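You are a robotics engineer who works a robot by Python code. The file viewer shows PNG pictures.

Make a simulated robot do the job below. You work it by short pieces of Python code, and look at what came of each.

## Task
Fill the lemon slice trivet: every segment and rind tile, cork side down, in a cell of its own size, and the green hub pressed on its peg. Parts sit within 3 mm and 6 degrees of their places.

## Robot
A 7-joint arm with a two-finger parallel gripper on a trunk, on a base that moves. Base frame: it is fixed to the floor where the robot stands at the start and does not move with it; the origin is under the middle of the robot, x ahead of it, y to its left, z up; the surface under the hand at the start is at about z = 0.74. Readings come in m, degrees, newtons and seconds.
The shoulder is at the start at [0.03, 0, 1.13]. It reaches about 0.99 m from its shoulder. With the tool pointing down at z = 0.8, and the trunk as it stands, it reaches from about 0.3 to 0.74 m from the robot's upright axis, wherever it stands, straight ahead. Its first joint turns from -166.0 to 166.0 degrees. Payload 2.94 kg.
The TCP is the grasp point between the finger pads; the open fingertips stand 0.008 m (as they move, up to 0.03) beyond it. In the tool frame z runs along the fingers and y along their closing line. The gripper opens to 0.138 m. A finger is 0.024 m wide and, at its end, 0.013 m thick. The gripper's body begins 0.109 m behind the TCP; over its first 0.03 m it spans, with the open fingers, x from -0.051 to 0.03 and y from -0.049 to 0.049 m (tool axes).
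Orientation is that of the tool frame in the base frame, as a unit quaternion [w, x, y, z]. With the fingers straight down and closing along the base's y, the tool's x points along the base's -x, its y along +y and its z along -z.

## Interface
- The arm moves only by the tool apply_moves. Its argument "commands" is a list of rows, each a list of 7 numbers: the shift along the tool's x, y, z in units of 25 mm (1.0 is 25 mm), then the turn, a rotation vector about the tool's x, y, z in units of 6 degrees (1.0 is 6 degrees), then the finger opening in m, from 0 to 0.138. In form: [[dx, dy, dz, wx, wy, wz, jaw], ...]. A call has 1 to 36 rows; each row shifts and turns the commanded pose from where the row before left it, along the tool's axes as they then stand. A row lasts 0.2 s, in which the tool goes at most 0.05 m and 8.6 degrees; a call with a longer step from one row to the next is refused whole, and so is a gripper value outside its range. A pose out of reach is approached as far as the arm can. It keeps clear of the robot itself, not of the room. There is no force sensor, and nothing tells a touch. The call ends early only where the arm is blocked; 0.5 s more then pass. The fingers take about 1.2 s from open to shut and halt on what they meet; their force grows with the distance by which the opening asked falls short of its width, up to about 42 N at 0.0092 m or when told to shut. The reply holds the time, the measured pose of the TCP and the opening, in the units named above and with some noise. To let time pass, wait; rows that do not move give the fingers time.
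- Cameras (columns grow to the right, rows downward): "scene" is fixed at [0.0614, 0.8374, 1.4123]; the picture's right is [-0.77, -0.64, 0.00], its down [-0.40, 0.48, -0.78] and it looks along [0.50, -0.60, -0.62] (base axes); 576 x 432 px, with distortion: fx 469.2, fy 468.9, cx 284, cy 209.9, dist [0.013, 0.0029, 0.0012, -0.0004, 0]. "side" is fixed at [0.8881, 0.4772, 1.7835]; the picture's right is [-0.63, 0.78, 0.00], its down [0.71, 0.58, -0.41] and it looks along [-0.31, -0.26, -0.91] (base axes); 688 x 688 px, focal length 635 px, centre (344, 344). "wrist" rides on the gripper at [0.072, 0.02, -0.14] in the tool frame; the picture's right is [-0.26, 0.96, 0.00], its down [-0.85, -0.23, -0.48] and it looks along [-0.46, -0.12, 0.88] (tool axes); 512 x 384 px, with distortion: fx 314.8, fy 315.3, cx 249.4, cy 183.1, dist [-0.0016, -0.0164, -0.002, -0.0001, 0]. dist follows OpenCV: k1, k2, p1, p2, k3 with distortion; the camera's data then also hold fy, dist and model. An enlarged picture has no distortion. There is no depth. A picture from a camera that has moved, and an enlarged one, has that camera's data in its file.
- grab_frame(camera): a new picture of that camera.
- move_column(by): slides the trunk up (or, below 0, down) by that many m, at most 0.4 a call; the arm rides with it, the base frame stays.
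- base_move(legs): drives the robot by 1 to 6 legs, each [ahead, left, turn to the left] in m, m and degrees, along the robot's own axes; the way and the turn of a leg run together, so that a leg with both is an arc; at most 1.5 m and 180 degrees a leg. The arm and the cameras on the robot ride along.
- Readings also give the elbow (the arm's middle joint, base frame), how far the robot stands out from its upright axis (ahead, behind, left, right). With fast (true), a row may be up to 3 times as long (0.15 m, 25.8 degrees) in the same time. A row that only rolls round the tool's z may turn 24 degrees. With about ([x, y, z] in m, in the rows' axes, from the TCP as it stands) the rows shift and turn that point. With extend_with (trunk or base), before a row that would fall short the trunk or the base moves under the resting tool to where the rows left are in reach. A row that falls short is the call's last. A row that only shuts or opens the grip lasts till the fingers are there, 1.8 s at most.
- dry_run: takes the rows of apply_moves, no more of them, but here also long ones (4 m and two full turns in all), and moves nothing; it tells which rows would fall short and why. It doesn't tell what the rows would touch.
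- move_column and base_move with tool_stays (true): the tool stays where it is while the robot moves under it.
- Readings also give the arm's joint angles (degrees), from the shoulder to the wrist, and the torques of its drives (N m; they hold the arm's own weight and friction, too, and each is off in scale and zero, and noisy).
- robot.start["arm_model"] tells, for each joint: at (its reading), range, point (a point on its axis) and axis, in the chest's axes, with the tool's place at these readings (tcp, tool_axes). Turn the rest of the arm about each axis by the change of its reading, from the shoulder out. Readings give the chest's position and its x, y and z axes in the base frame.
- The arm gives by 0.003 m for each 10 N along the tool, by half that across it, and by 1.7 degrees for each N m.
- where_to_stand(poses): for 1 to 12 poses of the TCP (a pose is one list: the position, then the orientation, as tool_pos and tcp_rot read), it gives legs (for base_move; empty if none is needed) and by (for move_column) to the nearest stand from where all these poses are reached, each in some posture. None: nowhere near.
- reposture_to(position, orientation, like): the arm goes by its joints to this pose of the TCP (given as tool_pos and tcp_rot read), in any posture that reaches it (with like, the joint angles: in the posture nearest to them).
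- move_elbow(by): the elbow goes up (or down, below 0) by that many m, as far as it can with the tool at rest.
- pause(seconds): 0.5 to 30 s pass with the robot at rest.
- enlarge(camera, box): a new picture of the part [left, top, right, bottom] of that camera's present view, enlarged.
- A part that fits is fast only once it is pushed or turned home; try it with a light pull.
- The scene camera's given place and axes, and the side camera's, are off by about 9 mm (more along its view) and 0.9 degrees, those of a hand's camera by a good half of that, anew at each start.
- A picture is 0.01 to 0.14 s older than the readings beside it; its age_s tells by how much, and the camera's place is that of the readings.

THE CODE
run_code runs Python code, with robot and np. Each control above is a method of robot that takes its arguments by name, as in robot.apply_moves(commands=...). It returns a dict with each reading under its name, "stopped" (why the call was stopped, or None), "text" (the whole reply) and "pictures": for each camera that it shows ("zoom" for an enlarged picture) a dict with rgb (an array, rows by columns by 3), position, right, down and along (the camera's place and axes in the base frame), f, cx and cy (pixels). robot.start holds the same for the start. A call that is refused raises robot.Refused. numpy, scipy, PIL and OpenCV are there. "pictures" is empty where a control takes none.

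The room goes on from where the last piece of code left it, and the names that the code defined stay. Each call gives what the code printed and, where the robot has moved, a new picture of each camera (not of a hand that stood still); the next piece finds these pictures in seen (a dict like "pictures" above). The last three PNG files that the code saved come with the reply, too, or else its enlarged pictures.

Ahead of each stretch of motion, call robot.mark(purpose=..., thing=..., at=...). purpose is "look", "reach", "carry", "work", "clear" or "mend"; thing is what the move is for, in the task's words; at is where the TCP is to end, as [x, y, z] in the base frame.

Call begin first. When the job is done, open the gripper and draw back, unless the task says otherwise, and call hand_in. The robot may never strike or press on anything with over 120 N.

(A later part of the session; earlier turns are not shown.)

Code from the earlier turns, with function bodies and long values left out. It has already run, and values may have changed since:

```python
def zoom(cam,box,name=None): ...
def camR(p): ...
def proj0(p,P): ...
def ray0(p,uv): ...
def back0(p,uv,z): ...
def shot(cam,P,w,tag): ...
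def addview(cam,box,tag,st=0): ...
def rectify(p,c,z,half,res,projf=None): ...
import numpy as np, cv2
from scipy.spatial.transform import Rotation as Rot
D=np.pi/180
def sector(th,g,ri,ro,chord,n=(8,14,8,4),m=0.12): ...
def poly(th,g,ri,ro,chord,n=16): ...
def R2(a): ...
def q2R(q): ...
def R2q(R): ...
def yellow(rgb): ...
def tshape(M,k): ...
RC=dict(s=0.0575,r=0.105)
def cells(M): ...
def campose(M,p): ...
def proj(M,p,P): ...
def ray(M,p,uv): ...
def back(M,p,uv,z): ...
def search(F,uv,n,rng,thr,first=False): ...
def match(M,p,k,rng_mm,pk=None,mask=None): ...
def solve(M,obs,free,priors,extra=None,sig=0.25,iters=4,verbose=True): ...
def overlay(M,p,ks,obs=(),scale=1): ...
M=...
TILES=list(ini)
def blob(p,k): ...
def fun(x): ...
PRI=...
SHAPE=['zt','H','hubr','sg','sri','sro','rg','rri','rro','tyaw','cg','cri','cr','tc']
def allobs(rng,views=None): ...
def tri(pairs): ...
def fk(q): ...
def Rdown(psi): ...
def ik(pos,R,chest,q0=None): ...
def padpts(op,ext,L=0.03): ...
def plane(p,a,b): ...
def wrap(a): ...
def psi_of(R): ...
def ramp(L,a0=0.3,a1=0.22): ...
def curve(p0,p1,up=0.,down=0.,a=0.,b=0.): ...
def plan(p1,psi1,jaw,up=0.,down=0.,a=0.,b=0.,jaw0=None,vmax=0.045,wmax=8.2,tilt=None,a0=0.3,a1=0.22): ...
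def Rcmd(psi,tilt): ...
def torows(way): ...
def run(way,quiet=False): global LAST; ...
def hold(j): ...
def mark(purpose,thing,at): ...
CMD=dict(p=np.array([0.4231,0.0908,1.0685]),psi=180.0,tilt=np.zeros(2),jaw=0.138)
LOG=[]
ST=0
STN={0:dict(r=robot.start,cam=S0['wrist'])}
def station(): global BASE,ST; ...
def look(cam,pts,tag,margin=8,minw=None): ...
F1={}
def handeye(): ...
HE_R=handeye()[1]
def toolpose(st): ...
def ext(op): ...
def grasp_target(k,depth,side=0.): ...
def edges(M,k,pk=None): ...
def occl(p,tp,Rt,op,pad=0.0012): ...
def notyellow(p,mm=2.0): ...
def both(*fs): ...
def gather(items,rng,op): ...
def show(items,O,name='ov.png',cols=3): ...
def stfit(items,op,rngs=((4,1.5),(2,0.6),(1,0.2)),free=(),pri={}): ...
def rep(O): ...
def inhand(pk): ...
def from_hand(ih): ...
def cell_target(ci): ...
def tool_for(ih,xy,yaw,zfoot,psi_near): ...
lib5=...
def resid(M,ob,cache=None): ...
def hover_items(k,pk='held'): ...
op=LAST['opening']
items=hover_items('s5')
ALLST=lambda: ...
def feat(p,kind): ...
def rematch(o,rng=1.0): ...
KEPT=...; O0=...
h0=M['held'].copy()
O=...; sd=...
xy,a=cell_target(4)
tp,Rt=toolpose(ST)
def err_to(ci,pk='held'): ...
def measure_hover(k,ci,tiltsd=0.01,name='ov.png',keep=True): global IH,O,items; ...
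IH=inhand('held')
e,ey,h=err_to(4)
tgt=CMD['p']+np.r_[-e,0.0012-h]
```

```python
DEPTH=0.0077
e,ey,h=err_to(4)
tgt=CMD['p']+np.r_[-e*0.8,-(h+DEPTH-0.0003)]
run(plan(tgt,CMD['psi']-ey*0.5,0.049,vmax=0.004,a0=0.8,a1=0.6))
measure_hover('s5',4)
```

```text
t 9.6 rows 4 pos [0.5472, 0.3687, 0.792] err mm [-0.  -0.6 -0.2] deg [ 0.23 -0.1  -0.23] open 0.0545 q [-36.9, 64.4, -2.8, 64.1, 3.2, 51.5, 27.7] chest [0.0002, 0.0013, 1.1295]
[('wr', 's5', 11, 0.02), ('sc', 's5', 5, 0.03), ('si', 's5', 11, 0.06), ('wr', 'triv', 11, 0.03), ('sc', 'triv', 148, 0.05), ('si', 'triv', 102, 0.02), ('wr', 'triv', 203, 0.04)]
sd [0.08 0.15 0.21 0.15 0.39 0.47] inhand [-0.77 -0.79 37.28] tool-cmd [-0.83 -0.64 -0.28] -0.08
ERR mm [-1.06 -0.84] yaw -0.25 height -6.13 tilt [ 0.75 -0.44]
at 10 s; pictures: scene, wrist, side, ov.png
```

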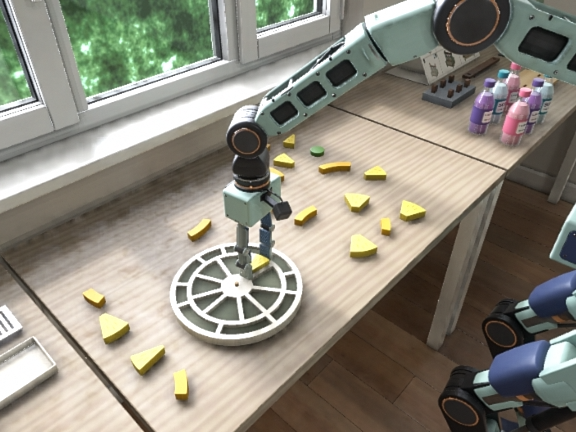

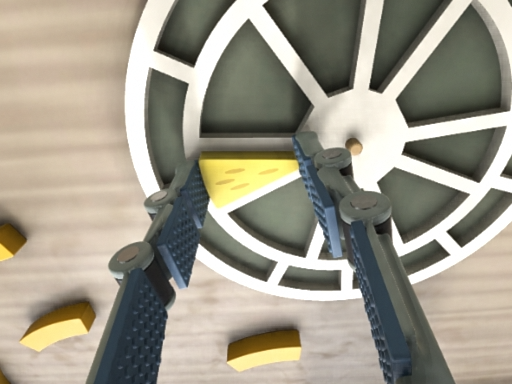

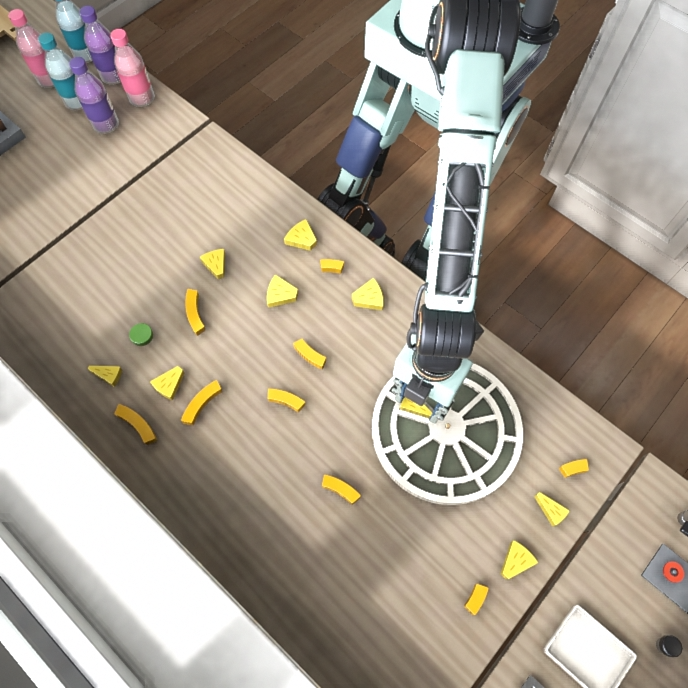

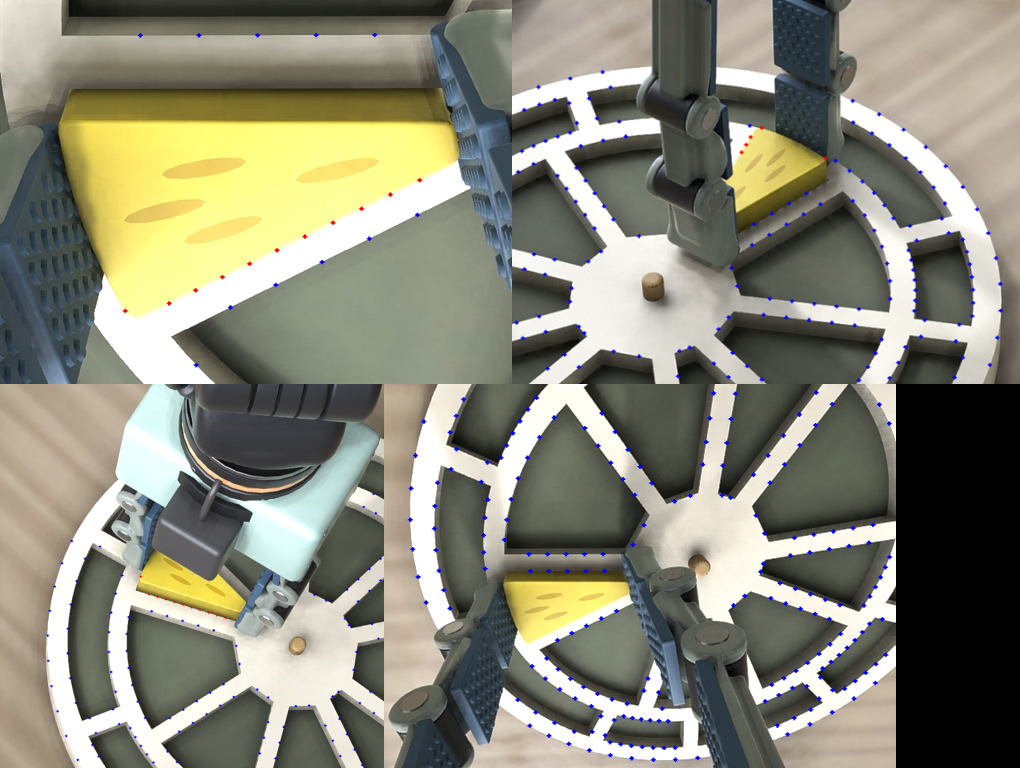

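```python
_match0=globals().get('_match0',match)
def match(M,p,k,rng_mm,pk=None,mask=None):
    if pk is not None:
        m0=mask
        def mask(P,uv):
            ok=~((np.linalg.norm(P[:,:2]-M['tc'][:2],axis=1)<0.125)&(P[:,2]<M['tc'][2]+0.0003))
            return ok&m0(P,uv) if m0 else ok
    return _match0(M,p,k,rng_mm,pk,mask)
PLACED={4:'s5'}; ONTABLE=[k for k in TILES if k!='s5']
def pre(k,psi_near,side=0.,depth=0.006):
    gt,wd=grasp_target(k,depth,side)
    c=[psi_near+wrap(M[k][2]/D+s-psi_near) for s in (90,-90)]; psi=min(c,key=lambda x:abs(x-psi_near))
    return gt,wd,psi
def release_and_reach(k,psi_near,name,open_to,side=0.,depth=0.006,up=0.022,a=0.04,b=0.04,h=0.026,thing=None):
    gt,wd,psi=pre(k,psi_near,side,depth); tgt=gt+[0,0,h]; jaw=round(wd+0.014,3)
    mark('clear',thing or 'tile',CMD['p']+[0,0,up]); run([hold(open_to)],quiet=True)
    way=plan(tgt,psi,jaw,up=up,down=0.004,a=a,b=b,jaw0=open_to)
    dr=robot.dry_run(commands=torows(way))['text']
    if dr!='every row is in reach': print(dr); raise RuntimeError(dr)
    mark('reach',name,gt); run(way)
def measure_pre(k,others=3,keep=True):
    global O,items
    g=station(); op=LAST['opening']; tp,Rt=toolpose(ST)
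    near=sorted([q for q in ONTABLE if q!=k],key=lambda q:np.linalg.norm(M[q][:2]-tp[:2]))
    items=[(look('wrist',edges(M,k)[0],k,margin=14),k,None)]
    for q in near[:6]:
        if len(items)>others: break
        uv=proj(M,g,edges(M,q)[0]); 
        if (uv.min(0)>0).all() and (uv.max(0)<[512,384]).all() and occl(g,tp,Rt,op)(edges(M,q)[0],uv).mean()>0.7:
            items.append((look('wrist',edges(M,q)[0],q,margin=14),q,None))
    O,sd=stfit(items,op)
    if keep: KEPT.extend(O)
    tp,Rt=toolpose(ST); print(rep(O),'st',(M['st%d'%ST]*1e3).round(1),'tool-cmd',((tp-CMD['p'])*1e3).round(2),round(wrap(psi_of(Rt)-CMD['psi']),2))
    show(items,O,cols=2)
release_and_reach('s3',208,'wide segment',0.062,thing='narrow segment')
measure_pre('s3')
```

```text
t 13.4 rows 13 pos [0.5202, 0.0386, 0.806] err mm [-0.5 -1.9 -0.3] deg [-0.06 -0.25 -0.05] open 0.0681 q [-2.1, 45.5, 3.3, 103.1, -4.4, 31.5, -20.2] chest [0.0002, 0.0013, 1.1295]
[('wr', 's3', 31, 0.05)] st [-0.1 -0.2  0.3 -0.1  0.3  0.6] tool-cmd [-0.12 -0.73 -1.5 ] 0.12
at 13 s; pictures: scene, wrist, side, ov.png
```

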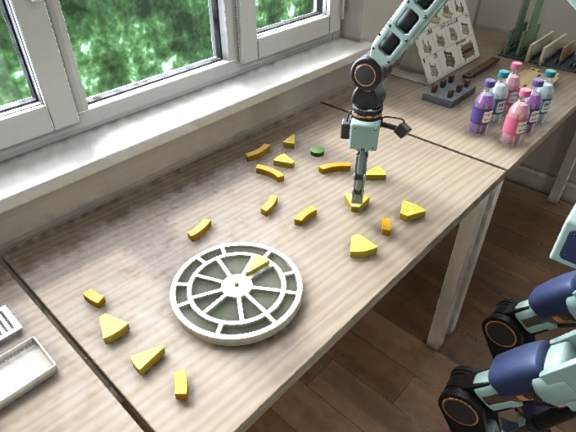

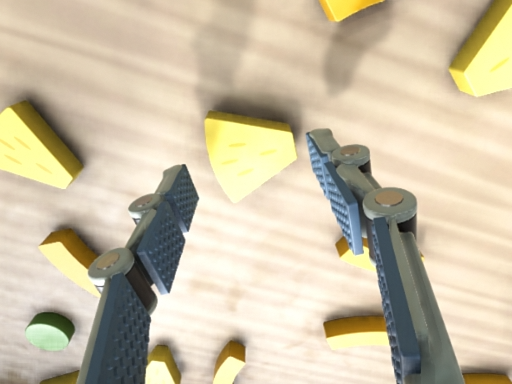

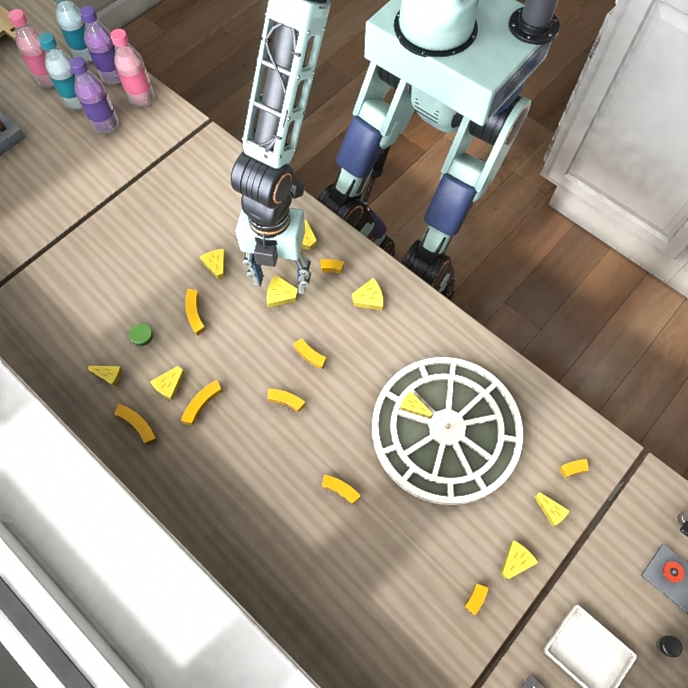

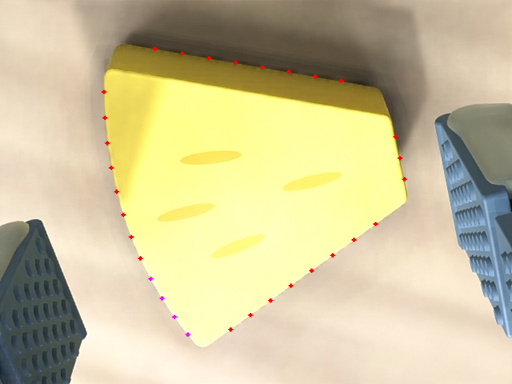

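```python
lib6=r'''
def match_top(M,p,k,rng_mm,pk=None,mask=None):
    P,N,K=edges(M,k,pk); R,C=campose(M,p)
    uv=proj(M,p,P); T=np.c_[-N[:,1],N[:,0],np.zeros(len(N))]
    t=proj(M,p,P+T*1e-4)-uv; t/=np.linalg.norm(t,axis=1)[:,None]; n=np.c_[t[:,1],-t[:,0]]
    o=proj(M,p,P+np.c_[N,np.zeros(len(N))]*1e-4)-uv; n*=np.sign((o*n).sum(1))[:,None]
    v=C-P; dist=np.linalg.norm(v,axis=1); v/=dist[:,None]; face=(v[:,:2]*N).sum(1)
    H,W=p['rgb'].shape[:2]; rng=max(2.5,min(rng_mm,1.5)*1e-3*p['f']/dist.mean())
    use=(K==0)&(face>0.27)&(uv[:,0]>4)&(uv[:,0]<W-4)&(uv[:,1]>4)&(uv[:,1]<H-4)
    if mask is not None: use&=mask(P,uv)
    idx=np.where(use)[0]
    if len(idx)<3: return None
    q,ok=search(feat(p,'w'),uv[idx],n[idx],rng,3.0); idx=idx[ok]
    if len(idx)<3: return None
    return dict(p=p,k=k,pk=pk,idx=idx,q=q[ok],n=n[idx],sc=dist[idx]/p['f']*1e3,K=K[idx],face=face[idx],_bv=np.zeros(len(idx)),w=0.5,top=True)
def hidden_by_placed(p,skip):
    C=campose(M,p)[1]; zt=M['tc'][2]-DEPTH+M['H'][0]; polys=[]
    for ci,k in PLACED.items():
        if k==skip or k=='hub': continue
        typ,th,a,sh=cells(M)[ci]; polys.append((poly(*sh)@R2(a).T+M['tc'][:2]).astype(np.float32)*1000)
    def f(P,uv):
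        ok=np.ones(len(P),bool)
        for i,x in enumerate(P):
            if x[2]>zt: continue
            q=(x+(C-x)*(zt+0.0005-x[2])/(C[2]-x[2]))[:2]*1000
            for pl in polys:
                if abs(pl.mean(0)-q).max()<60 and cv2.pointPolygonTest(pl,(float(q[0]),float(q[1])),False)>=0: ok[i]=False
        return ok
    return f
def gather(items,rng,op):
    tp,Rt=toolpose(ST); O=[]
    for p,k,pk in items:
        m=occl(p,tp,Rt,op)
        if k=='triv': m=both(m,notyellow(p))
        elif pk is not None: m=both(m,hidden_by_placed(p,k))
        o=match(M,p,k,rng,pk,m)
        if o: O.append(o)
        if pk is not None and rng<2:
            o=match_top(M,p,k,rng,pk,m)
            if o: O.append(o)
    return O
def check(ci,k,name='ov2.png',cams=('scene','side')):
    pk='p_'+k
    if k=='hub': M[pk]=np.r_[M['tc'][:2],0,M['tc'][2],0,0]
    else: xy,a=cell_target(ci); M[pk]=np.r_[xy,a,M['tc'][2]-DEPTH,0,0]
    h0=M[pk].copy(); it=[(look(c,edges(M,k,pk)[0],k,margin=4,minw=72),k,pk) for c in cams]; it=[i for i in it if i[0]]
    for rng,sig in ((3,1),(1.5,0.5),(1,0.2)):
        Oc=gather(it,rng,LAST['opening']); sd=solve(M,Oc,[pk],{pk:(h0,[0.002,0.002,0.03,0.003,0.05,0.05])},sig=sig,iters=3,verbose=False)
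    d=M[pk]-h0; print('SEAT',k,'cell',ci,'xy',(d[:2]*1e3).round(2),'yaw',round(d[2]/D,2),'dz',round(d[3]*1e3,2),'tilt',(d[4:]/D).round(1),rep(Oc))
    if name: show(it,Oc,name)
    return d
def measure_pre(k,others=4,keep=True):
    global O,items
    g=station(); op=LAST['opening']; tp,Rt=toolpose(ST)
    items=[(look('wrist',edges(M,k)[0],k,margin=14),k,None)]; cand=[]
    for q in ONTABLE:
        if q==k: continue
        P=edges(M,q)[0]; uv=proj(M,g,P); vis=(uv>3).all(1)&(uv<[509,381]).all(1)&occl(g,tp,Rt,op,0.004)(P,uv)&((P-g['position'])@g['along']>0.05)
        if vis.mean()>0.6 and np.linalg.norm(M[q][:2]-tp[:2])<0.3: cand.append((np.linalg.norm(M[q][:2]-tp[:2]),q))
    for _,q in sorted(cand)[:others]:
        p=look('wrist',edges(M,q)[0],q,margin=14)
        if p: items.append((p,q,None))
    O,sd=stfit(items,op)
    if keep: KEPT.extend(O)
    tp,Rt=toolpose(ST); print(rep(O),'st',(M['st%d'%ST]*1e3).round(1),'tool-cmd',((tp-CMD['p'])*1e3).round(2),round(wrap(psi_of(Rt)-CMD['psi']),2))
    show(items,O,cols=3)
def rebundle(iters=3,prt=True):
    global HE_R,sd
    HE_R=handeye()[1]
    tc_free=SHAPE if not TMOVED else [s for s in SHAPE if s not in('tc','tyaw')]
    sd=solve(M,[o for o in O0+KEPT if not(TMOVED and o['k']=='triv')],['c_side','c_scene','c_wrist','bias']+ALLST()+tc_free+TILES,PRI,sig=0.15,iters=iters)
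    if prt:
        for k in ['c_wrist','zt','H','tc']: print(k,(M[k]*1e3).round(2),(sd[k]*1e3).round(2))
TMOVED=False
'''
open('lib6.py','w').write(lib6); exec(lib6)
KEPT[:]=[o for o in KEPT if o['p']['st']!=ST]
measure_pre('s3'); check(4,'s5'); rebundle()
print(handeye()[0])
for i in range(ST+1):
    tp,Rt=toolpose(i); s=STN[i]; print(i,(M['st%d'%i]*1e3).round(1),'tool-read',((tp-s['r']['tool_pos'])*1e3).round(1),'tool-cmd',((tp-s['cmd']['p'])*1e3).round(1) if i else '')
```

```text
[('wr', 's3', 31, 0.08), ('wr', 's2', 20, 0.09), ('wr', 'r4', 26, 0.15), ('wr', 's7', 14, 0.05), ('wr', 'hub', 36, 0.43)] st [-1.2 -1.7 -0.4 -0.3  0.3  0.9] tool-cmd [-0.3  -0.73 -1.17] 0.08
SEAT s5 cell 4 xy [-0.59 -0.97] yaw -0.49 dz 1.09 tilt [0.2 0.6] [('sc', 's5', 24, 0.13), ('sc', 's5', 13, 0.26), ('si', 's5', 24, 0.06), ('si', 's5', 10, 0.05)]
n 5438 median|r| 0.037 mm, 90% 0.173
c_wrist [-3.13 -4.51 -1.42 -2.72 -5.33  1.42] [0.52 0.92 1.46 1.15 1.48 2.29]
zt [742.03] [2.48]
H [16.2] [0.1]
tc [542.54 426.4  760.54] [1.04 1.06 2.48]
[ 0.07182784  0.01994043 -0.13912536]
0 [ 0.6  0.   0.9  0.6 -0.  -0.3] tool-read [ 0.1 -0.7 -0.9] tool-cmd 
1 [ 0.1  0.3 -0.9  0.9 -0.6 -1.1] tool-read [ 1.2  0.4 -0.9] tool-cmd [ 2.8  1.1 -0.8]
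2 [ 0.2  2.1  1.  -0.5  0.2  0.3] tool-read [-0.6 -0.3 -1.1] tool-cmd [ 0.8  0.3 -1.4]
3 [-0.5 -0.1  0.1  0.2 -0.  -0.1] tool-read [-0.4  1.1  0.5] tool-cmd [ 0.1  0.8 -1.1]
4 [-0.4 -0.7  0.2 -0.8 -0.2  0.6] tool-read [ 0.6  0.9 -0.9] tool-cmd [ 0.6  0.4 -1. ]
5 [-0.  -0.5 -1.1  0.2  0.2 -0.7] tool-read [-0.  -0.3 -0.2] tool-cmd [-0.  -0.9 -0.4]
6 [0. 0. 0. 0. 0. 0.] tool-read [ 0.8  0.8 -1.6] tool-cmd [ 0.2 -1.1 -1.9]
7 [-0.7 -1.1 -0.1 -0.1  0.2  0.6] tool-read [ 0.7  1.  -1. ] tool-cmd [ 0.1 -0.9 -1.3]
at 13 s; pictures: ov.png, ov2.png
```

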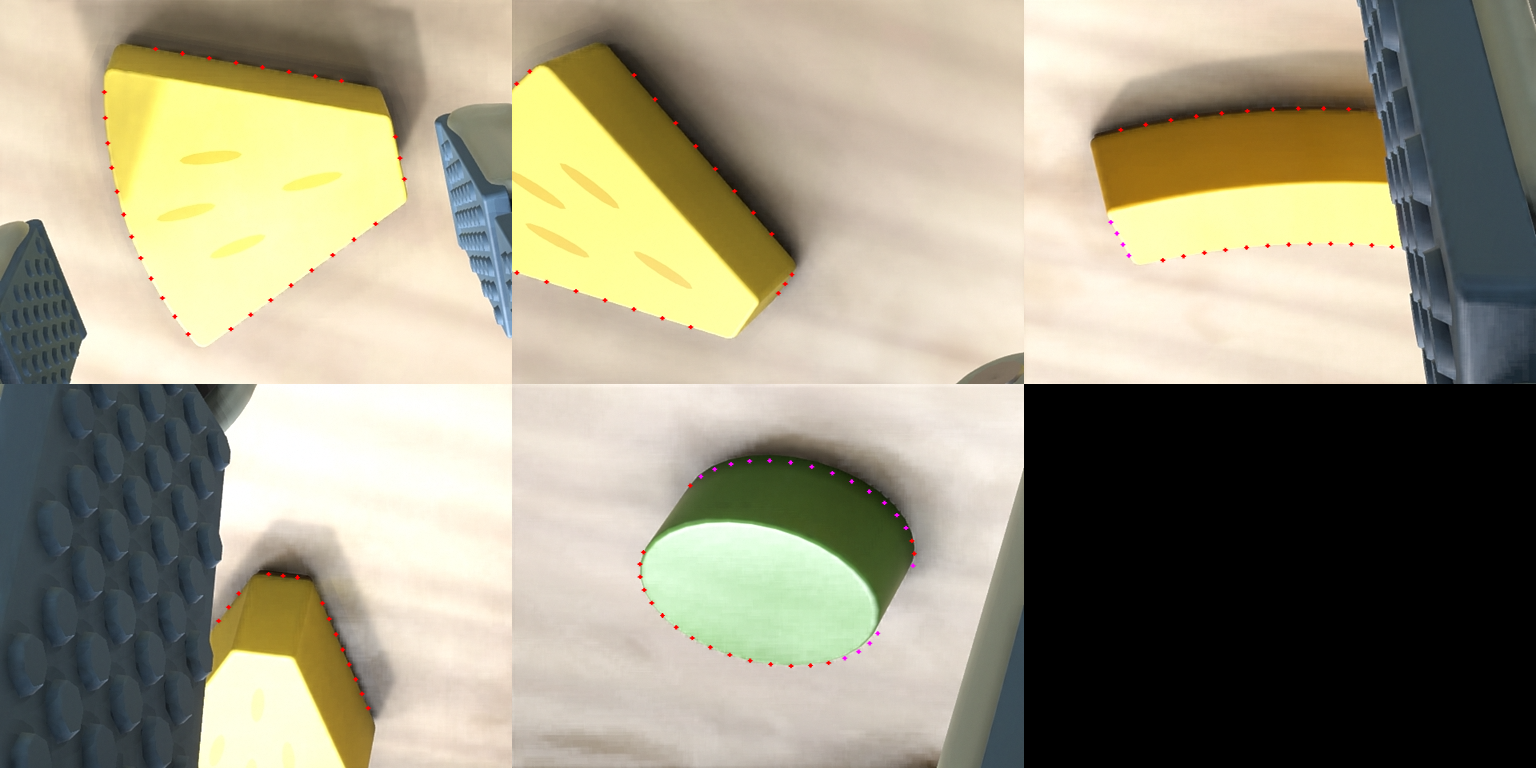

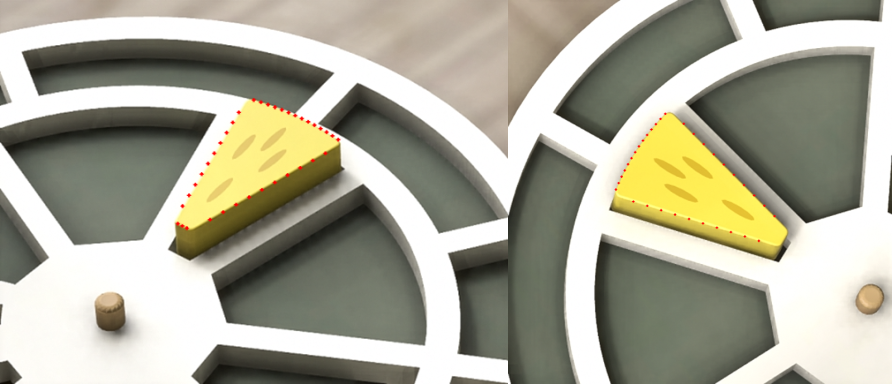

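```python
DEPTH=0.0066
HE_T=handeye()[0]
tp1,Rt1=toolpose(1)
for pr in ([(F1['wrist',0],(301,305)),(F1['side',0],(336,436))],[(F1['wrist',0],(214,91)),(F1['side',0],(346,252)),(F1['scene',0],(228,219))],[(F1['wrist',1],(284,316)),(F1['side',1],(338,437))]):
    X,e=tri(pr); print(((X-tp1)@Rt1*1e3).round(1),e)
GOFF=np.array([0.,-0.0008,0.])
def grip(k,name,depth=0.006,side=0.,squeeze=0.005):
    global IH
    tp,Rt=toolpose(ST); gt,wd,psi_t=pre(k,CMD['psi'],side,depth)
    if k=='hub': psi_t=psi_of(Rt)
    gt=gt-Rt@GOFF
    tgt=CMD['p']+gt-tp; psi=CMD['psi']+wrap(psi_t-psi_of(Rt))
    mark('reach',name,gt)
    way=plan(tgt,psi,CMD['jaw'],vmax=0.02,a0=0.5,a1=0.35); way.append(way[-1][:3]+(round(wd-squeeze,4),))
    r=run(way)
    assert abs(r['opening']-wd)<0.003,('opening',r['opening'],wd)
    R_=Rdown(psi_t); IH=(R_.T@(np.r_[M[k][:2],M['zt'][0]]-gt),R_.T@Rot.from_rotvec([0,0,M[k][2]]).as_matrix())
    ONTABLE.remove(k)
OFFS=[np.array([0.0001,0.0006,-0.001])]
def carry(k,ci,name,psi_near,hover=0.004,up=0.02,a=0.05,b=0.04,down=0.014):
    xy,a_=cell_target(ci); tgt,psi=tool_for(IH,xy,a_,M['tc'][2]+hover,psi_near)
    way=plan(tgt-np.mean(OFFS[-3:],0),psi,CMD['jaw'],up=up,down=down,a=a,b=b)
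    dr=robot.dry_run(commands=torows(way))['text']
    if dr!='every row is in reach': print(dr); raise RuntimeError(dr)
    mark('carry',name,tgt-[0,0,hover+DEPTH]); run(way)
    measure_hover(k,ci); OFFS.append(toolpose(ST)[0]-CMD['p'])
grip('s3','wide segment'); carry('s3',5,'wide segment',226)
```

```text
[-10.4 -35.3  26.8] [0.0, 0.0]
[  5.  -35.8  26.9] [7.95, 8.17, 14.89]
[-10.6  33.8  25.9] [0.02, 0.02]
t 15.2 rows 5 pos [0.5198, 0.0414, 0.7798] err mm [-0.5 -0.7 -0.9] deg [-0.08 -0.14  0.07] open 0.0538 q [-2.6, 48.7, 2.9, 102.6, -4.6, 28.8, -19.7] chest [0.0002, 0.0013, 1.1295]
t 18.3 rows 13 pos [0.5832, 0.385, 0.8023] err mm [-0.3 -0.9 -1.3] deg [ 0.09 -0.21  0.01] open 0.0538 q [-32.0, 70.8, 7.0, 48.8, -7.7, 60.4, -7.8] chest [0.0002, 0.0013, 1.1295]
[('wr', 's3', 27, 0.11), ('wr', 's3', 10, 0.13), ('sc', 's3', 20, 0.14), ('sc', 's3', 7, 0.21), ('si', 's3', 10, 0.13), ('wr', 'triv', 12, 0.01), ('sc', 'triv', 143, 0.04), ('si', 'triv', 117, 0.02), ('wr', 'triv', 174, 0.03)]
sd [0.1  0.07 0.17 0.13 0.34 0.27] inhand [-0.55 -0.41 37.96] tool-cmd [-1.75 -0.53 -0.61] -0.06
ERR mm [-1.4  -0.54] yaw -0.16 height 4.49 tilt [-0.17  0.51]
at 18 s; pictures: scene, wrist, side, ov.png
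```

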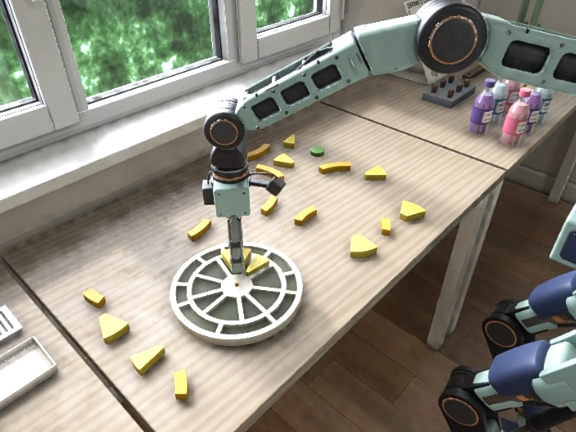

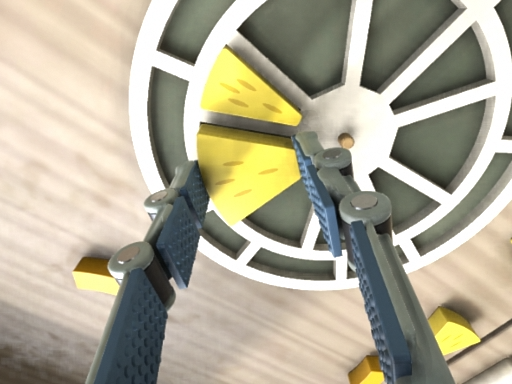

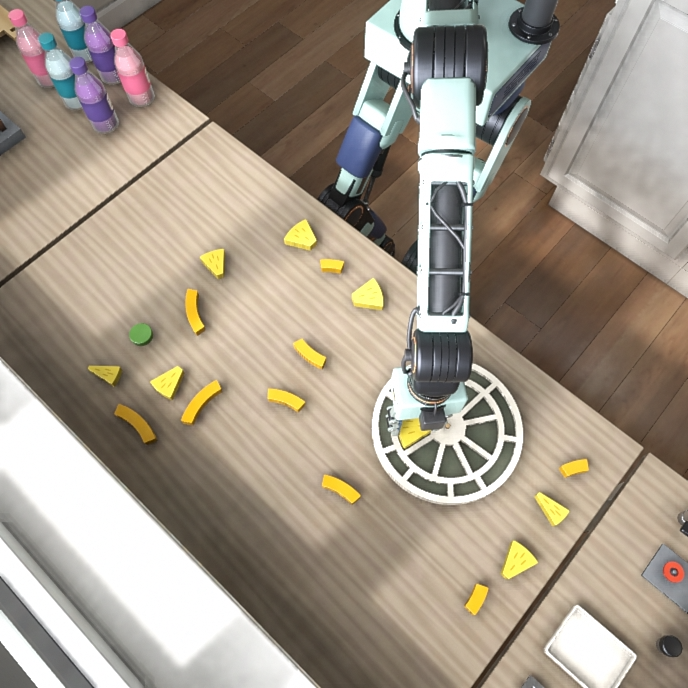

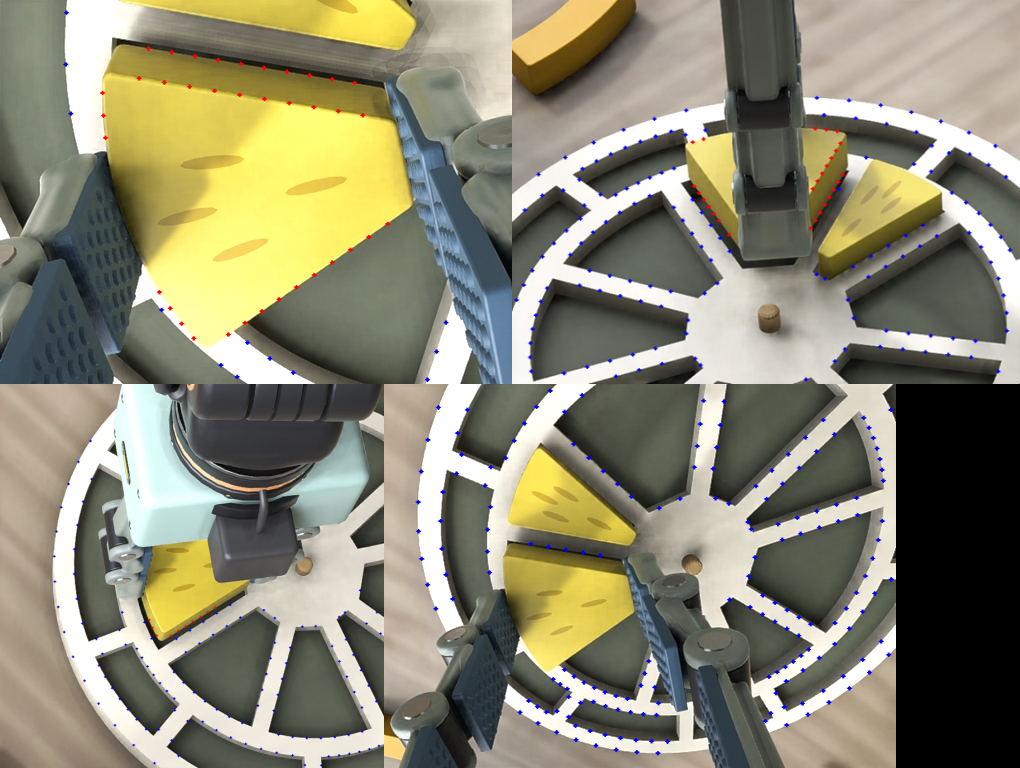

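```python
def margin(k,ci,pk='held'):
    """least gap (mm) between the held tile's foot and its cell's walls"""
    typ,th,a,sh=cells(M)[ci]; cp=((poly(*sh,n=40)@R2(a).T)*1000).astype(np.float32); x=M[pk]
    tp_=((poly(*tshape(M,k),n=12)-[RC[k[0]],0])@R2(x[2]).T+x[:2]-M['tc'][:2])*1000
    return min(cv2.pointPolygonTest(cp,(float(u),float(v)),True) for u,v in tp_)
def align(k,ci,hh=0.0022):
    e,ey,h=err_to(ci); j=CMD['jaw']; dz=min(0,hh-h)
    run([(CMD['p']+np.r_[-e*0.7,dz*0.4],CMD['psi']-ey*0.7,CMD['tilt'],j),(CMD['p']+np.r_[-e,dz],CMD['psi']-ey,CMD['tilt'],j)])
    measure_hover(k,ci); print('margin',round(margin(k,ci),2))
def insert(k,ci,hend=-0.0059):
    e,ey,h=err_to(ci); j=CMD['jaw']; p=CMD['p'].copy(); dz=hend-h; ps=CMD['psi']-ey*0.7
    fr=(0.2,0.55,0.85,1.0) if dz<-0.006 else (0.3,0.75,1.0)
    run([(p+np.r_[-e*0.8,dz*f],ps,CMD['tilt'],j) for f in fr])
    ih0=IH[0].copy(); measure_hover(k,ci); print('slip in hand',((IH[0]-ih0)*1e3).round(2))
def seat(k,ci,hend=-0.0059,need=0.4):
    m=margin(k,ci); print('margin',round(m,2))
    if m<need+0.1: align(k,ci); m=margin(k,ci)
    if m<need-0.3: print('NOT INSERTED'); return False
    insert(k,ci,hend); return True
seat('s3',5)
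```

```text
margin -0.54
t 18.9 rows 2 pos [0.5859, 0.3872, 0.7993] err mm [ 1.   0.7 -2. ] deg [ 0.04 -0.11 -0.15] open 0.0538 q [-32.1, 71.8, 7.0, 47.2, -7.7, 61.1, -7.9] chest [0.0003, 0.0013, 1.1295]
[('wr', 's3', 28, 0.11), ('wr', 's3', 10, 0.04), ('sc', 's3', 20, 0.09), ('sc', 's3', 7, 0.23), ('si', 's3', 10, 0.07), ('wr', 'triv', 15, 0.02), ('sc', 'triv', 146, 0.04), ('si', 'triv', 107, 0.02), ('wr', 'triv', 174, 0.03)]
sd [0.09 0.07 0.16 0.13 0.33 0.27] inhand [-0.51 -0.39 38.  ] tool-cmd [-0.96  0.47 -1.45] -0.23
ERR mm [0.72 0.97] yaw -0.21 height 1.31 tilt [-0.29  0.82]
margin -0.18
NOT INSERTED
at 19 s; pictures: scene, wrist, side, ov.png
```

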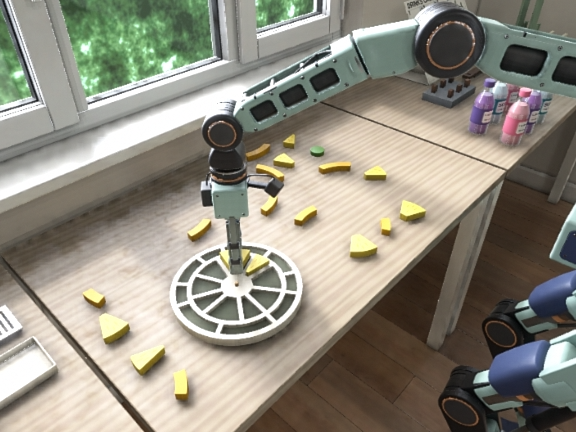

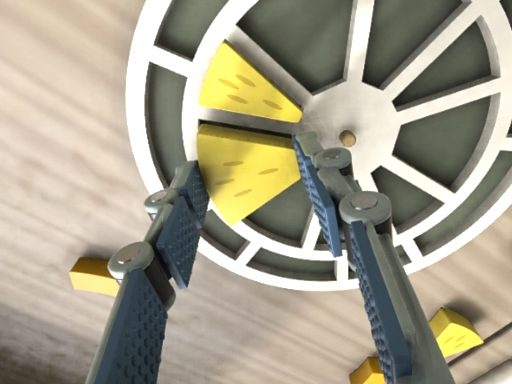

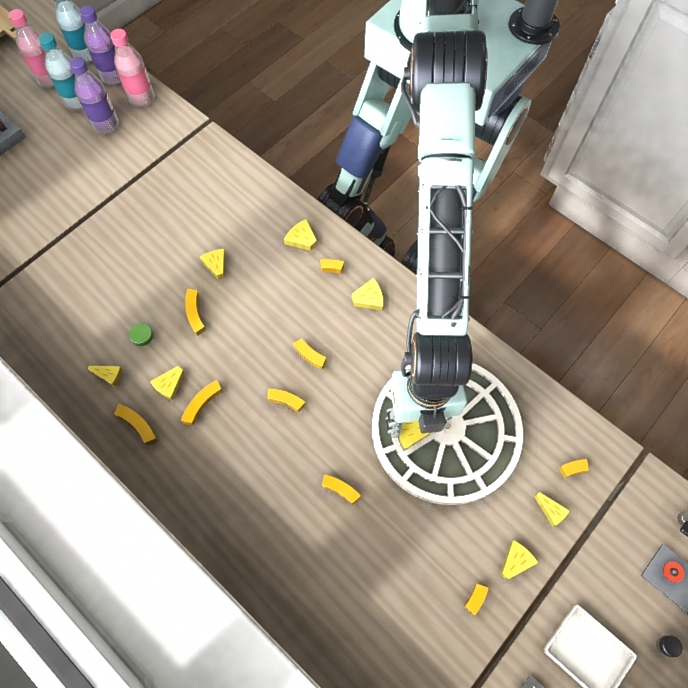

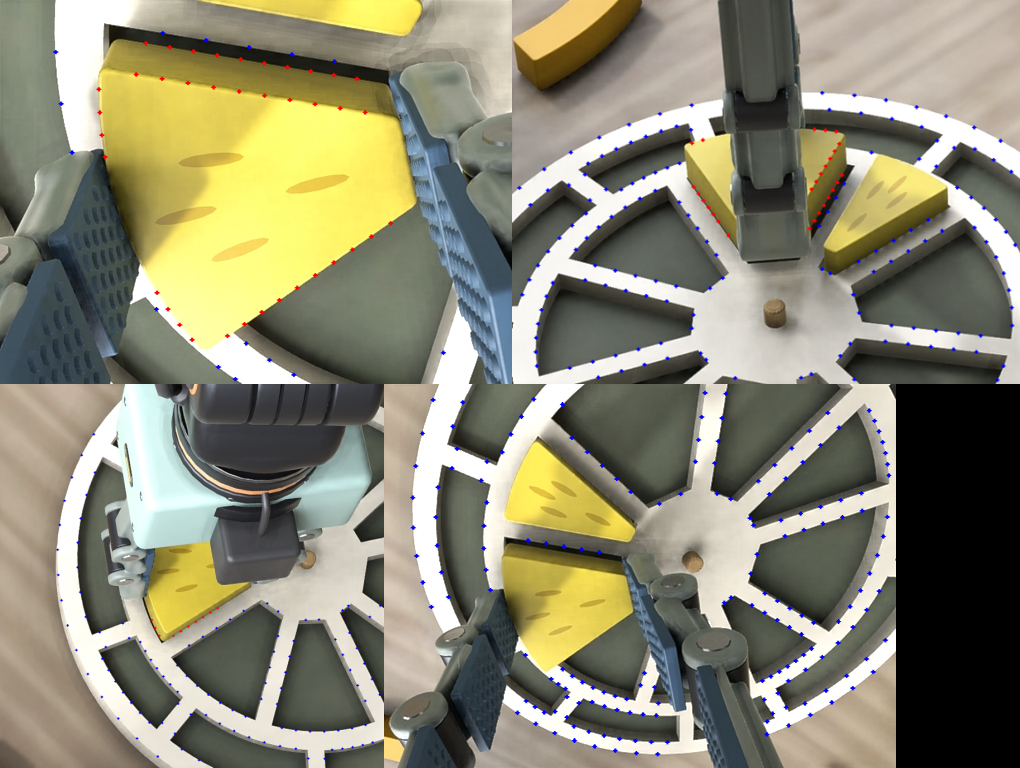

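```python
e,ey,h=err_to(5); t0=toolpose(ST)[0]; d=np.r_[-e*0.7,0.]
run([(CMD['p']+d,CMD['psi']-ey*0.7,CMD['tilt'],CMD['jaw'])])
measure_hover('s3',5); print('asked',d*1e3,'got',(toolpose(ST)[0]-t0)*1e3,'margin',margin('s3',5))
print(LOG[-1][1]['joint torques'],LOG[-2][1]['joint torques'],LOG[-3][1]['joint torques'])
```

```text
t 19.2 rows 1 pos [0.5858, 0.3873, 0.7994] err mm [ 1.4  1.5 -1.9] deg [ 0.04 -0.11 -0.29] open 0.0538 q [-32.1, 71.8, 7.0, 47.3, -7.7, 61.0, -7.9] chest [0.0002, 0.0013, 1.1295]
[('wr', 's3', 28, 0.1), ('wr', 's3', 10, 0.03), ('sc', 's3', 20, 0.07), ('sc', 's3', 7, 0.22), ('si', 's3', 10, 0.05), ('wr', 'triv', 15, 0.02), ('sc', 'triv', 146, 0.04), ('si', 'triv', 107, 0.02), ('wr', 'triv', 173, 0.03)]
sd [0.09 0.07 0.16 0.13 0.33 0.27] inhand [-0.5  -0.41 38.03] tool-cmd [-0.5  1.2 -1.3] -0.37
ERR mm [0.7  1.02] yaw -0.26 height 1.43 tilt [-0.32  0.87]
asked [-0.50319083 -0.67885435  0.        ] got [-0.04555869  0.06040008  0.15208071] margin -0.23936829664939296
[-0.16, -24.57, 0.23, -6.77, 0.01, 0.07, 0.08] [-0.42, -24.46, 0.11, -6.81, 0.0, 0.03, 0.06] [-0.29, -23.66, 0.21, -7.2, 0.04, 0.18, 0.03]
at 19 s; pictures: scene, wrist, side, ov.png
```

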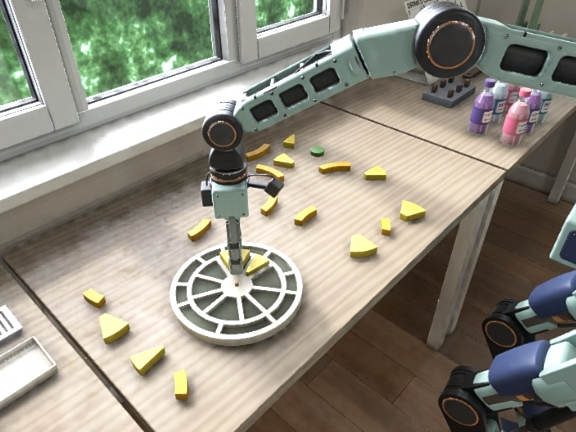

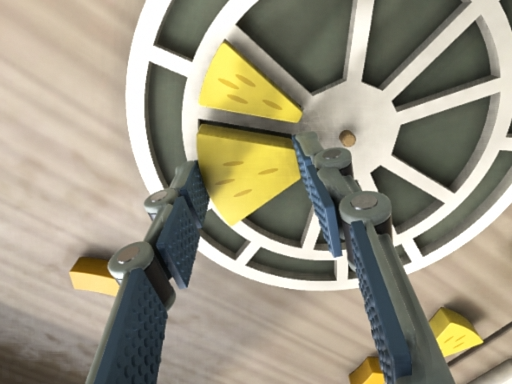

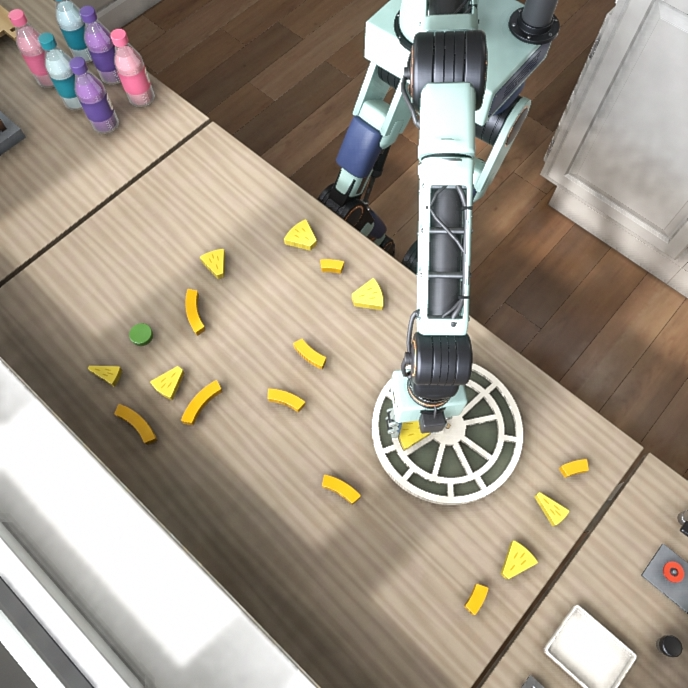

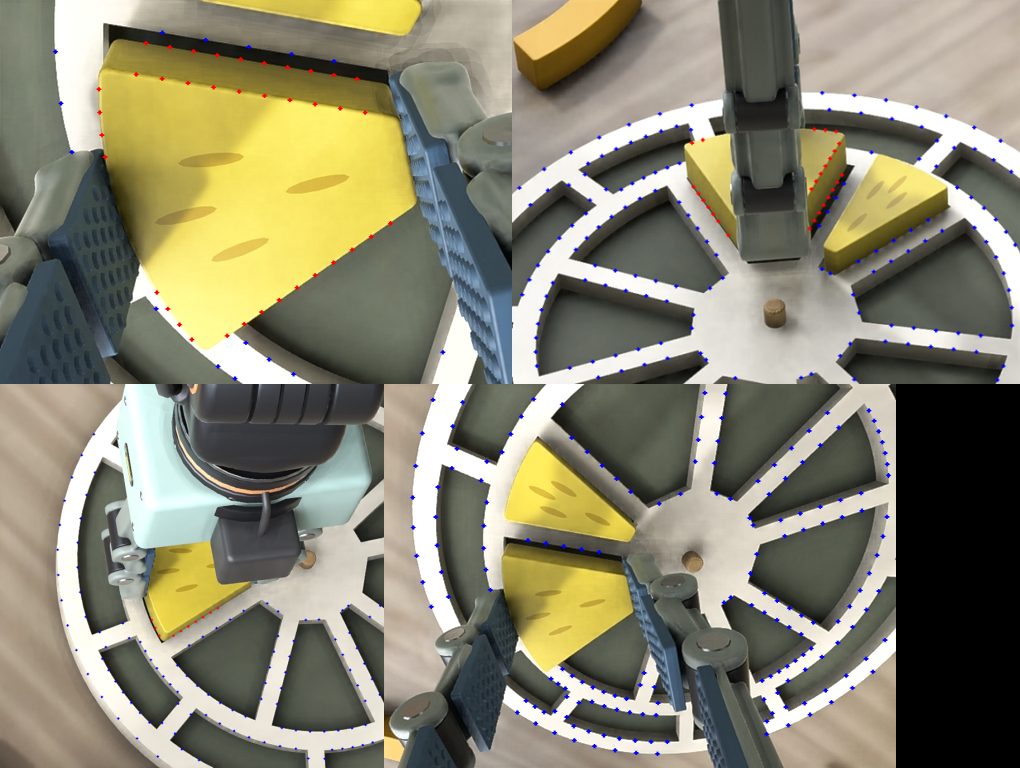

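```python
t0=toolpose(ST)[0]
run([hold(CMD['jaw'])]*3)
measure_hover('s3',5); print('got',(toolpose(ST)[0]-t0)*1e3,'margin',margin('s3',5))
print(LOG[-1][1]['joint torques'])
```

```text
t 19.9 rows 3 pos [0.5858, 0.3872, 0.7996] err mm [ 1.4  1.4 -1.7] deg [ 0.04 -0.11 -0.29] open 0.0538 q [-32.1, 71.8, 7.0, 47.3, -7.7, 61.0, -7.9] chest [0.0002, 0.0013, 1.1295]
[('wr', 's3', 28, 0.09), ('wr', 's3', 10, 0.02), ('sc', 's3', 20, 0.07), ('sc', 's3', 7, 0.19), ('si', 's3', 10, 0.05), ('wr', 'triv', 15, 0.02), ('sc', 'triv', 146, 0.04), ('si', 'triv', 107, 0.02), ('wr', 'triv', 173, 0.02)]
sd [0.09 0.07 0.16 0.13 0.33 0.27] inhand [-0.49 -0.4  38.03] tool-cmd [-0.47  1.17 -1.18] -0.37
ERR mm [0.72 0.99] yaw -0.25 height 1.55 tilt [-0.33  0.91]
got [ 0.03466736 -0.03785995  0.12015381] margin -0.20839661513203564
[-0.26, -24.31, 0.36, -7.05, -0.01, 0.07, 0.06]
at 20 s; pictures: scene, wrist, side, ov.png
```

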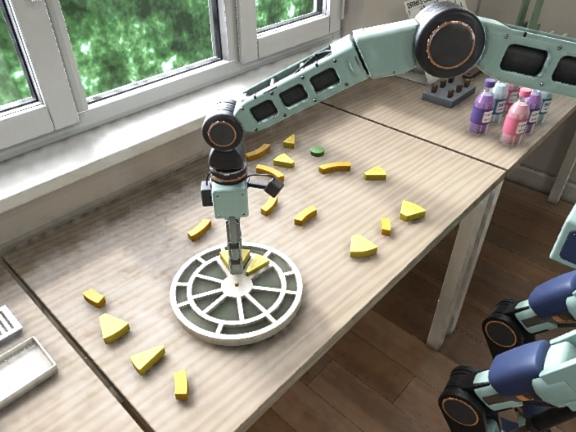

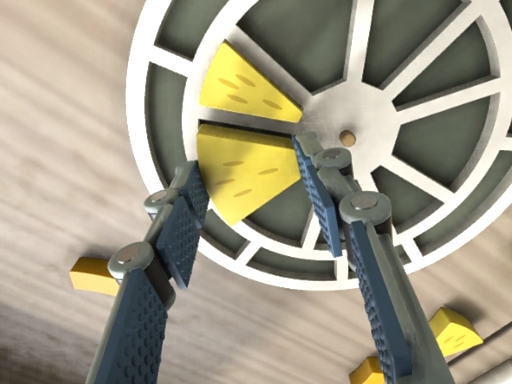

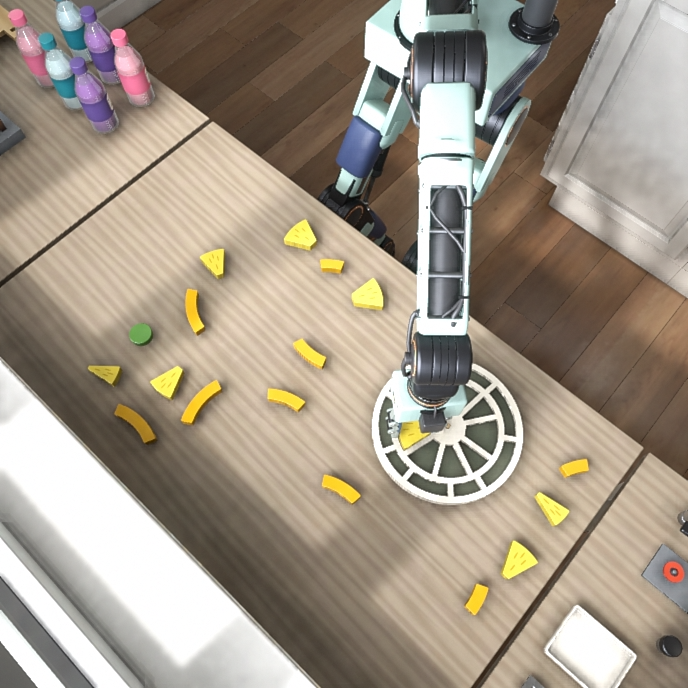

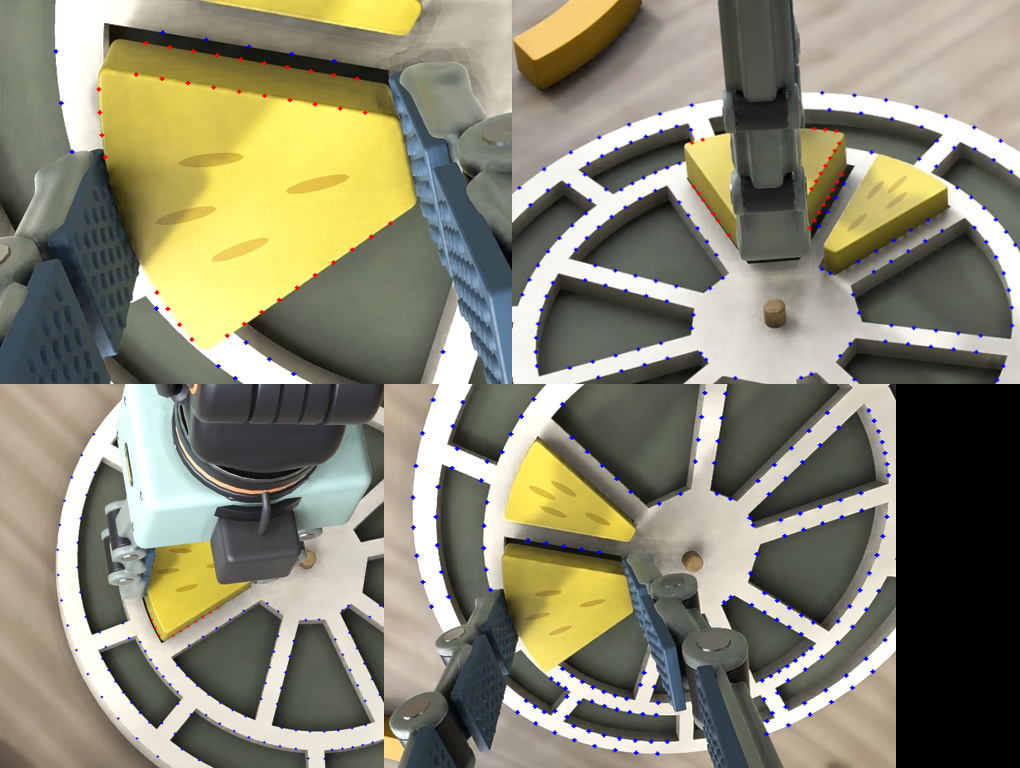

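```python
t0=toolpose(ST)[0]; d=np.array([-0.0002,-0.0003,-0.0012])
run([(CMD['p']+d,CMD['psi'],CMD['tilt'],CMD['jaw']),(CMD['p']+d,CMD['psi'],CMD['tilt'],CMD['jaw'])])
measure_hover('s3',5); print('got',(toolpose(ST)[0]-t0)*1e3,'margin',margin('s3',5))
print(LOG[-1][1]['joint torques'])
```

```text
t 20.5 rows 2 pos [0.585, 0.3849, 0.7987] err mm [ 0.8 -0.6 -1.4] deg [ 0.04 -0.11 -0.29] open 0.0538 q [-32.0, 71.7, 7.0, 47.6, -7.7, 60.9, -7.9] chest [0.0003, 0.0013, 1.1295]
[('wr', 's3', 28, 0.1), ('wr', 's3', 10, 0.02), ('sc', 's3', 20, 0.13), ('sc', 's3', 7, 0.18), ('si', 's3', 10, 0.16), ('wr', 'triv', 12, 0.01), ('sc', 'triv', 144, 0.04), ('si', 'triv', 106, 0.02), ('wr', 'triv', 172, 0.03)]
sd [0.09 0.07 0.16 0.13 0.33 0.27] inhand [-0.53 -0.35 38.06] tool-cmd [-0.11  0.26 -0.26] -0.37
ERR mm [ 0.86 -0.16] yaw -0.13 height 1.24 tilt [-0.2   0.94]
got [ 0.1587434  -1.20319945 -0.28247195] margin 0.1341196857134299
[-0.45, -23.73, 0.37, -7.37, 0.03, 0.16, 0.07]
at 21 s; pictures: scene, wrist, side, ov.png
```

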